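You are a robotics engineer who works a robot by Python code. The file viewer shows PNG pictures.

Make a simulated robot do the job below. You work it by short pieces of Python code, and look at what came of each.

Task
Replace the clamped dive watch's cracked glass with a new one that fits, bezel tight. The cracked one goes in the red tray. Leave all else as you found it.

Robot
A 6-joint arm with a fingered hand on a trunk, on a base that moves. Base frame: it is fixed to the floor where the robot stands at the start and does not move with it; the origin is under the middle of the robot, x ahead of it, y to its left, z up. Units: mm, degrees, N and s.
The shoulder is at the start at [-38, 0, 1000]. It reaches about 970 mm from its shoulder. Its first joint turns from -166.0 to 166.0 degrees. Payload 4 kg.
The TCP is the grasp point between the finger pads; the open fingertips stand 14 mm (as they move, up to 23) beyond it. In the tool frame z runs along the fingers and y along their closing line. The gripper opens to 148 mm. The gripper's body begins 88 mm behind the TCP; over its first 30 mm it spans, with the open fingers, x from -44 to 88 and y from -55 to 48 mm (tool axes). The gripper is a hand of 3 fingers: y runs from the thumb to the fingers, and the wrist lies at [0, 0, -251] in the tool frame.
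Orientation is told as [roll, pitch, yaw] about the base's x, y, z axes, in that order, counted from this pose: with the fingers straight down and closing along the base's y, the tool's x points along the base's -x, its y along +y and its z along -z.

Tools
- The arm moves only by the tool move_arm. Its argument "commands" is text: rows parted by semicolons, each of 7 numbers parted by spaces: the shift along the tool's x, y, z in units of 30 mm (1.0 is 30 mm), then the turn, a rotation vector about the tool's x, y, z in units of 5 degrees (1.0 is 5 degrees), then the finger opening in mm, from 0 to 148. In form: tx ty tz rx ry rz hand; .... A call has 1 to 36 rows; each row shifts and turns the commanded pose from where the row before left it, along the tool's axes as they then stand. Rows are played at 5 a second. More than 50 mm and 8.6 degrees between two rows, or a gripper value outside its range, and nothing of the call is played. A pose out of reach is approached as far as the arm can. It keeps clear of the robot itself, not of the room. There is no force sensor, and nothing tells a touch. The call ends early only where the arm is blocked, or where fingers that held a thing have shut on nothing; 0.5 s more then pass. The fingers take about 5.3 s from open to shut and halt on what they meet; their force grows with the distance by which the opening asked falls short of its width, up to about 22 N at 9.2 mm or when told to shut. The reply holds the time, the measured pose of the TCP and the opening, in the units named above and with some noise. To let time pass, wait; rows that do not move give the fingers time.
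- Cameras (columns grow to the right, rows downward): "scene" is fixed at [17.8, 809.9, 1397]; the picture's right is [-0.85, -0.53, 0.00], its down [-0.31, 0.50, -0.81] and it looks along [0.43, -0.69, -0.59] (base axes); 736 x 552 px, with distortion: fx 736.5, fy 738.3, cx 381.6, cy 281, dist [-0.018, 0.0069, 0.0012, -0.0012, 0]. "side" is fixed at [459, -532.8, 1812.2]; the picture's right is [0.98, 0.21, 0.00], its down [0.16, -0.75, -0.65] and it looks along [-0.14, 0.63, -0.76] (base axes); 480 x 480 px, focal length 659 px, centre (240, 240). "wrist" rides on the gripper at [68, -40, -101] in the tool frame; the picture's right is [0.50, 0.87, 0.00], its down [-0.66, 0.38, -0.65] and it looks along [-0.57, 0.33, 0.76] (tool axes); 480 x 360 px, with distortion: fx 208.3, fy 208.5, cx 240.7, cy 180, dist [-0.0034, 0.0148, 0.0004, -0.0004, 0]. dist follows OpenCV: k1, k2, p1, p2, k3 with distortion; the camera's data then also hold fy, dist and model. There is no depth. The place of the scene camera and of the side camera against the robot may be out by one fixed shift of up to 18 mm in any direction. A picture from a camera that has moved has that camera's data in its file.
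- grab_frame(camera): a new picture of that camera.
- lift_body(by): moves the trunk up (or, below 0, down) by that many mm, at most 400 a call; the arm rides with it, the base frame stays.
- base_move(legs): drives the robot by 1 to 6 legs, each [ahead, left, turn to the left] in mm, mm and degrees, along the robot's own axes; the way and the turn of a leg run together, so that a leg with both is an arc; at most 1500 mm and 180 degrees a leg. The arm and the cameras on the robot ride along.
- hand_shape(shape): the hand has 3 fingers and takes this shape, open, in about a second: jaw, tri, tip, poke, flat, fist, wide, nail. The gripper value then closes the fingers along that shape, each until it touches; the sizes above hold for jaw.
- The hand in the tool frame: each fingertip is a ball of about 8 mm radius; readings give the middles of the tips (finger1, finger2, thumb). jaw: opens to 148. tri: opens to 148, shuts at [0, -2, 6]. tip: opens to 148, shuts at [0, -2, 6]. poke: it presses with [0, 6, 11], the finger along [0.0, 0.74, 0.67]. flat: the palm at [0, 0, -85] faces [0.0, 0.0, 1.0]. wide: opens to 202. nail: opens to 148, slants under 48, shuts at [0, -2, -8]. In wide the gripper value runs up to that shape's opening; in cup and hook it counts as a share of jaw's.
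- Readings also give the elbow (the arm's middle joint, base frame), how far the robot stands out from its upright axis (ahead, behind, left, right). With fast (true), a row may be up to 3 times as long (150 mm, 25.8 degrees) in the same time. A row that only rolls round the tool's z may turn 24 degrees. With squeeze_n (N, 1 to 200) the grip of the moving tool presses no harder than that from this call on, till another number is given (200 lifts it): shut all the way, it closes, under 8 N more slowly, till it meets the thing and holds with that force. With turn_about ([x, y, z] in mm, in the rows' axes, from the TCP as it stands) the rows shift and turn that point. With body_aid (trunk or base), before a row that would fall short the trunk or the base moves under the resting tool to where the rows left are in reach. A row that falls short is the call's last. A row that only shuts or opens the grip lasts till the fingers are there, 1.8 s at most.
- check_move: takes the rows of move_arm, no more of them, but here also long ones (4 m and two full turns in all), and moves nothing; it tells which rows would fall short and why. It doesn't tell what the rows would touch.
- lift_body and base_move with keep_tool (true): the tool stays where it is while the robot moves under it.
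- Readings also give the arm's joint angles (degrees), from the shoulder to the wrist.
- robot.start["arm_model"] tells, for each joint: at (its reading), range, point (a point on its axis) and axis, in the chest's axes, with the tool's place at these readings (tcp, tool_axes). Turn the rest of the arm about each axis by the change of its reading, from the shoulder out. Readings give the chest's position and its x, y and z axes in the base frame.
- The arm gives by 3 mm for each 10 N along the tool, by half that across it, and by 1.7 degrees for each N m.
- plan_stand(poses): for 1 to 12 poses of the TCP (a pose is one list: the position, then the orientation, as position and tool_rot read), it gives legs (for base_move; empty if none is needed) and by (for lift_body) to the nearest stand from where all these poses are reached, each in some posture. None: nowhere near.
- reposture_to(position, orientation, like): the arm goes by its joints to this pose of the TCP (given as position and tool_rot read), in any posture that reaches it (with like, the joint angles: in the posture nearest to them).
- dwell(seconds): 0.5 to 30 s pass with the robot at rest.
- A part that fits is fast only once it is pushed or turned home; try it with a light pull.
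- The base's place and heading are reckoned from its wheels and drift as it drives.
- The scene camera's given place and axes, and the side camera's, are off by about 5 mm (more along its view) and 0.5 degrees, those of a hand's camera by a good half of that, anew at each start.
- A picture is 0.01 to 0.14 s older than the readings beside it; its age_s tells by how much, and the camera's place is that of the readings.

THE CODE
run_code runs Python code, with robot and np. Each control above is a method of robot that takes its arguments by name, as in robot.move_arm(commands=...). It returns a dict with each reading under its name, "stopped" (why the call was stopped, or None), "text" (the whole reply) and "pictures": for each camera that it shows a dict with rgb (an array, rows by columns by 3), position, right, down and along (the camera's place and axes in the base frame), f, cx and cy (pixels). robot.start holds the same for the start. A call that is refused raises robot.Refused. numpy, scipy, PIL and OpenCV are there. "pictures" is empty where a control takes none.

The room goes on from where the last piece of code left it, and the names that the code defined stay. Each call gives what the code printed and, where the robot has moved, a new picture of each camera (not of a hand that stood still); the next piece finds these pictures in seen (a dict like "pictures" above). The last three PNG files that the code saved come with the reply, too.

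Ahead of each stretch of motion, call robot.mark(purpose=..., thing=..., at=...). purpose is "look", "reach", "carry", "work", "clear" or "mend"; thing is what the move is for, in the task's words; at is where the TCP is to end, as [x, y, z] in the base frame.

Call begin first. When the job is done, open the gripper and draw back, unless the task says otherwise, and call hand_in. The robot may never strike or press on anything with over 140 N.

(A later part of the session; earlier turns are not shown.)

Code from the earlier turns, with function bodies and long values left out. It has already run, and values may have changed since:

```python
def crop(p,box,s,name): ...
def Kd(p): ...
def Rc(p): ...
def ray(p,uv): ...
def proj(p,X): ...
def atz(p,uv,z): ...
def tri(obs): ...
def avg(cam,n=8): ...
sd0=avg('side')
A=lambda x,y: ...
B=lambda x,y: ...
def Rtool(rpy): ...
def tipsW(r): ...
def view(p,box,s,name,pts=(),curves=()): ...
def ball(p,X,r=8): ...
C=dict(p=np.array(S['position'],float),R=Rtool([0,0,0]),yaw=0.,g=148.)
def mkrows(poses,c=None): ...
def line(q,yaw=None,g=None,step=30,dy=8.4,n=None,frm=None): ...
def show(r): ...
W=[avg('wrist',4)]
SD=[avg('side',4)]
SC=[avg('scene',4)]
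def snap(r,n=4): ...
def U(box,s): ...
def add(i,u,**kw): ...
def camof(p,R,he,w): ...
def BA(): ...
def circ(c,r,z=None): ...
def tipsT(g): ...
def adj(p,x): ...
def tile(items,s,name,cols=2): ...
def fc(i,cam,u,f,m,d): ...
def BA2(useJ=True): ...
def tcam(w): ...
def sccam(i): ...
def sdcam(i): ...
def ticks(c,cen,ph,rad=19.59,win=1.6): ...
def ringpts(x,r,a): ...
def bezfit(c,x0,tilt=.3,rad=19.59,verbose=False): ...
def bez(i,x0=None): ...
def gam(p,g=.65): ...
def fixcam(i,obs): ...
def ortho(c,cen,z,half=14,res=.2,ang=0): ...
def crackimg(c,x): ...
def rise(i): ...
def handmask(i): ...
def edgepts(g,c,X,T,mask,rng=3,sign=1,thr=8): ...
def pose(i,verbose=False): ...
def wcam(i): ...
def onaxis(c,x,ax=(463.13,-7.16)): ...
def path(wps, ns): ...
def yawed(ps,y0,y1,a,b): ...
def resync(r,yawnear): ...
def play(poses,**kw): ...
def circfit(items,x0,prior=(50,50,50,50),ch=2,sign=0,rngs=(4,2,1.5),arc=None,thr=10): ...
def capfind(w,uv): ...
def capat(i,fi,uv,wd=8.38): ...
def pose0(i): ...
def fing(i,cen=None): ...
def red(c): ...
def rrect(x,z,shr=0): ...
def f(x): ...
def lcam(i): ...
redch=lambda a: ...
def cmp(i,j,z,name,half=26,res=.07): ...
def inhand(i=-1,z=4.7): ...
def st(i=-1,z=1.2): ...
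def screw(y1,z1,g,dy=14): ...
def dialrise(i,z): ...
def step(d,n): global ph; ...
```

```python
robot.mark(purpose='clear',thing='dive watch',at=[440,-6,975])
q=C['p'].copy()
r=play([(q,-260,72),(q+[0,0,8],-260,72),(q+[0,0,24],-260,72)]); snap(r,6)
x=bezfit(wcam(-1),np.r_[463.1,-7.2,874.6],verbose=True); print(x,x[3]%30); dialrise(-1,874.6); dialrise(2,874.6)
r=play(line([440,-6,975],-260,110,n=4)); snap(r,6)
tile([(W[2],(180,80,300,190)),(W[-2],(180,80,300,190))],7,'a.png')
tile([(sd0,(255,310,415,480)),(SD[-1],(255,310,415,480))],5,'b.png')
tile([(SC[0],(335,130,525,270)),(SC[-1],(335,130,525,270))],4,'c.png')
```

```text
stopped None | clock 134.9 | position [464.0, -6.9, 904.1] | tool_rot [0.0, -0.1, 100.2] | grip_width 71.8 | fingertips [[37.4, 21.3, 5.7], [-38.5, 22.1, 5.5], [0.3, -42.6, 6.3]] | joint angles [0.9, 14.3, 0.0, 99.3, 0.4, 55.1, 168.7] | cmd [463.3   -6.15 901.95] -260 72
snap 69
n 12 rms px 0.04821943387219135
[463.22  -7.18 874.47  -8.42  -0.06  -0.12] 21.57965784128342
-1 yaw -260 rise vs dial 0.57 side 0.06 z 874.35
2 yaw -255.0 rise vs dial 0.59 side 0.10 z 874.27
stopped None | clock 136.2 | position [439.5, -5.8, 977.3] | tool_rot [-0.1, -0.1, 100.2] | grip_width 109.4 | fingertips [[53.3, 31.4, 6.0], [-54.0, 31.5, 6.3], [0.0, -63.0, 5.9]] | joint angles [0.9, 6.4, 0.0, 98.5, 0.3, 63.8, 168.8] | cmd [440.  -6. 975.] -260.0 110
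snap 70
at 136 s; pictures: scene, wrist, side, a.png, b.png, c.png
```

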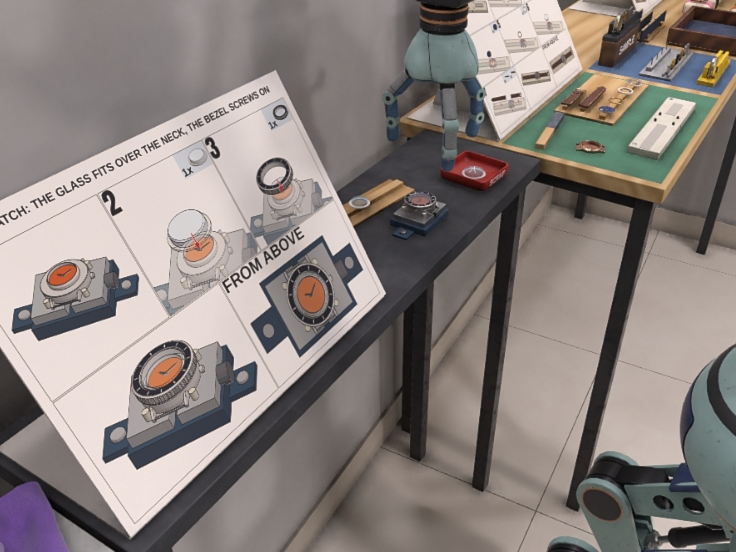

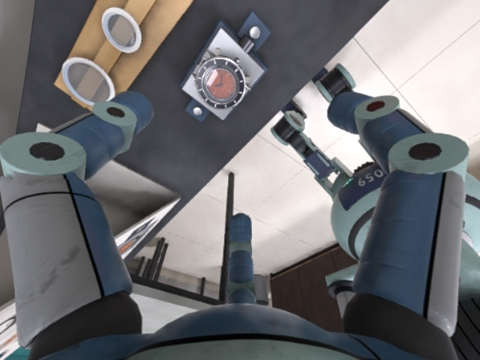

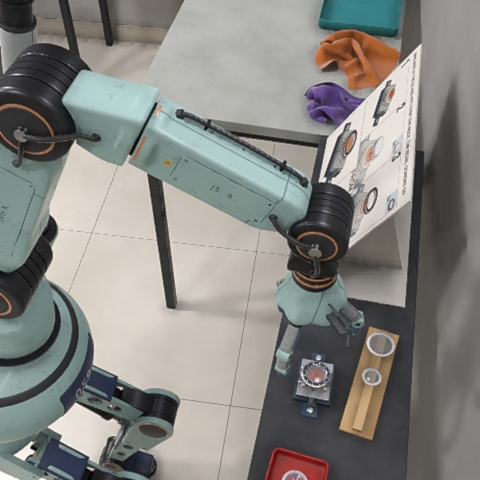

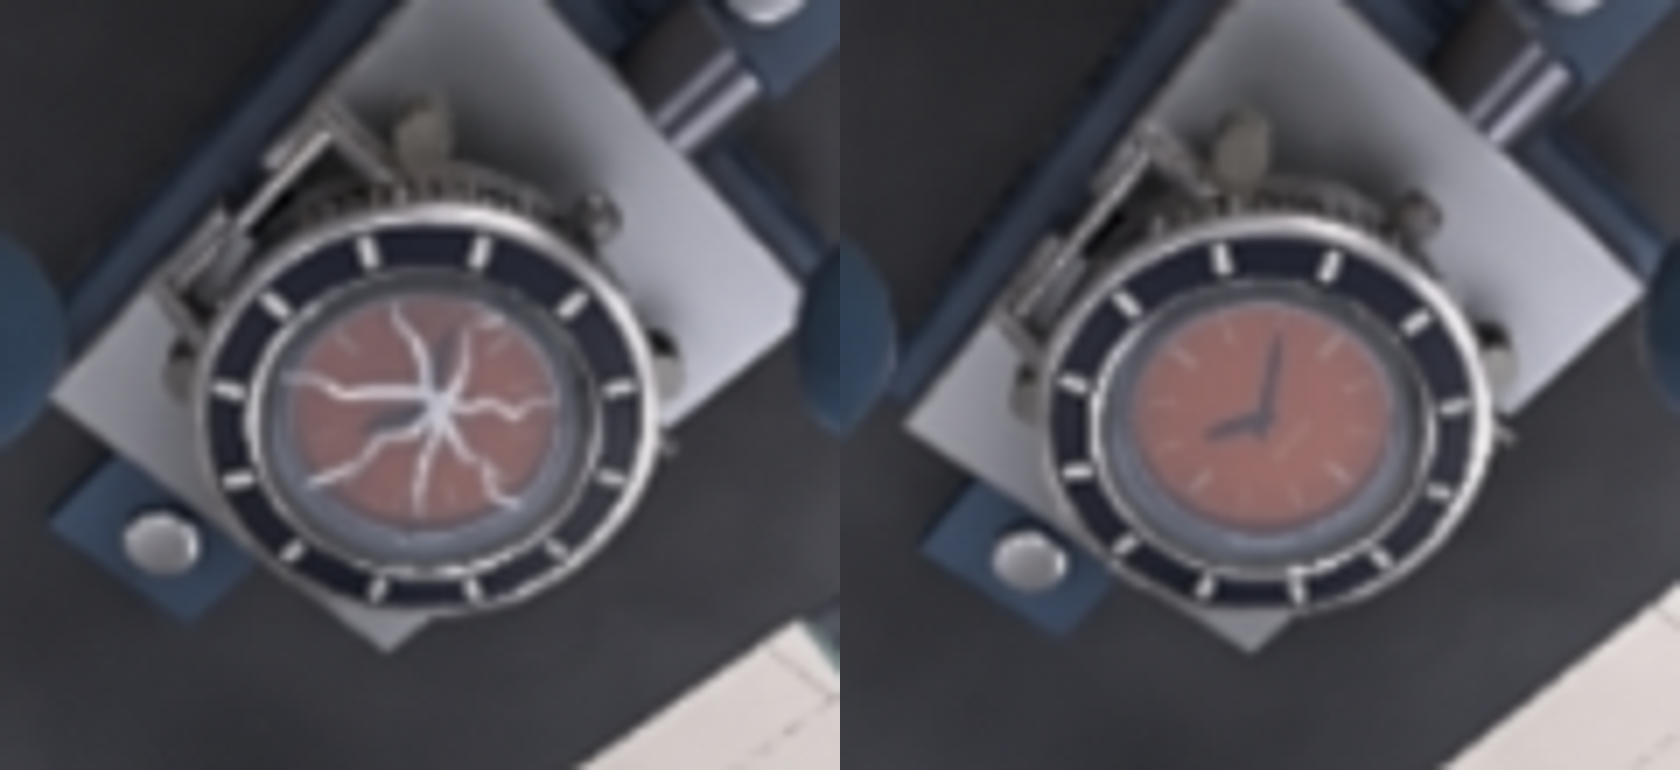

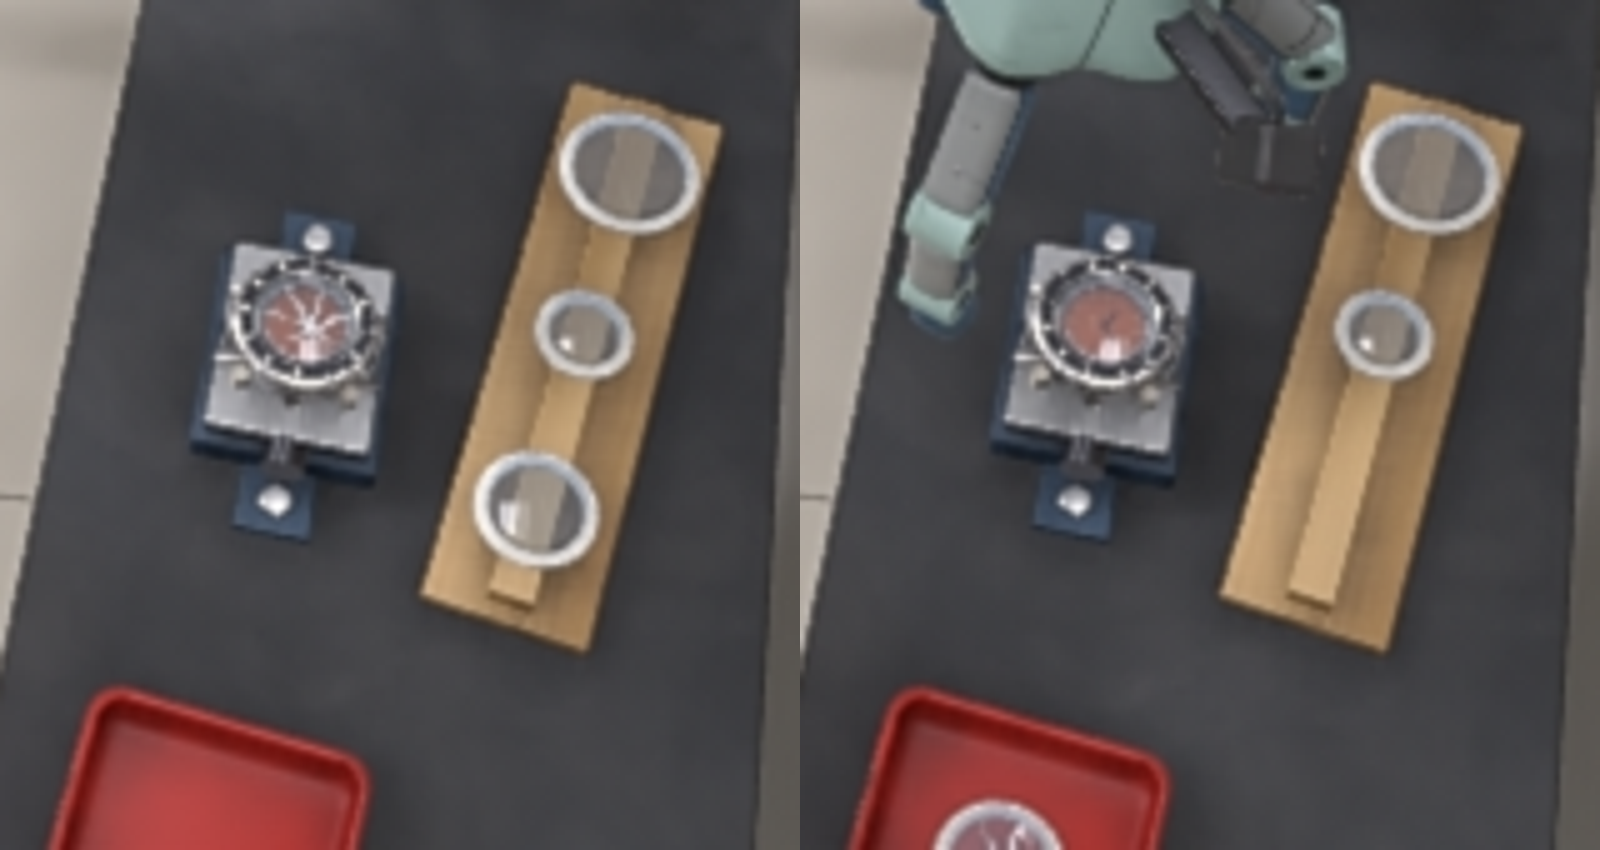

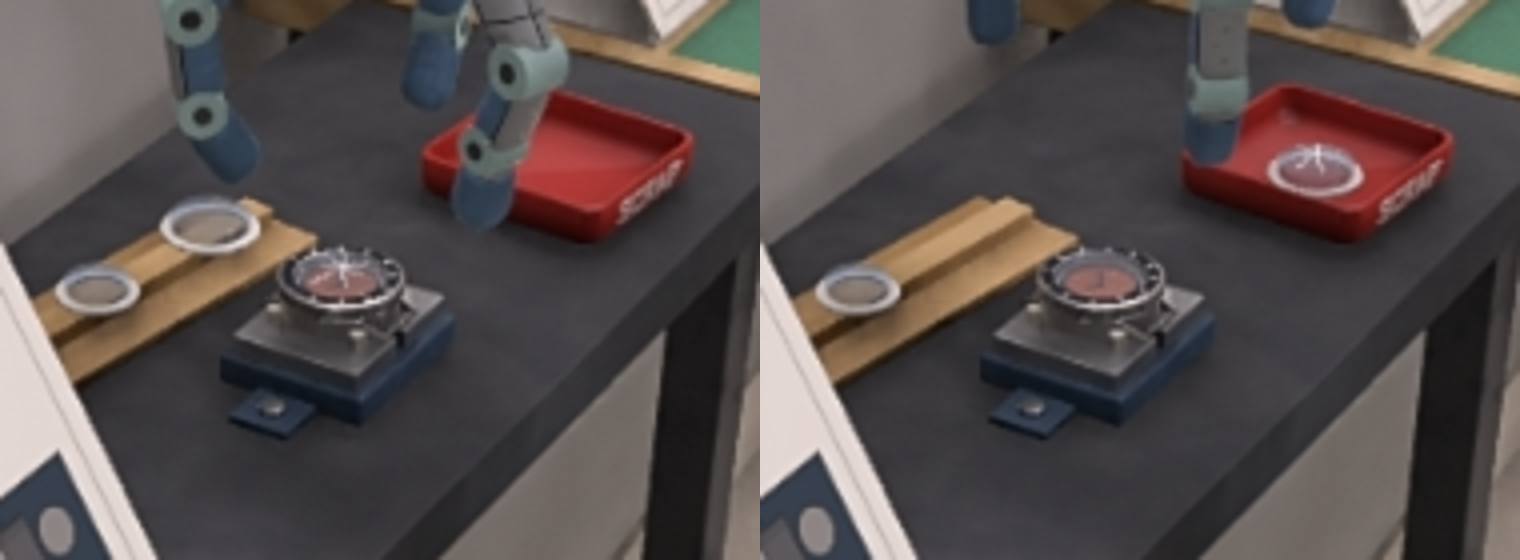

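Request:
hand_in()

```text
Handed in.
```

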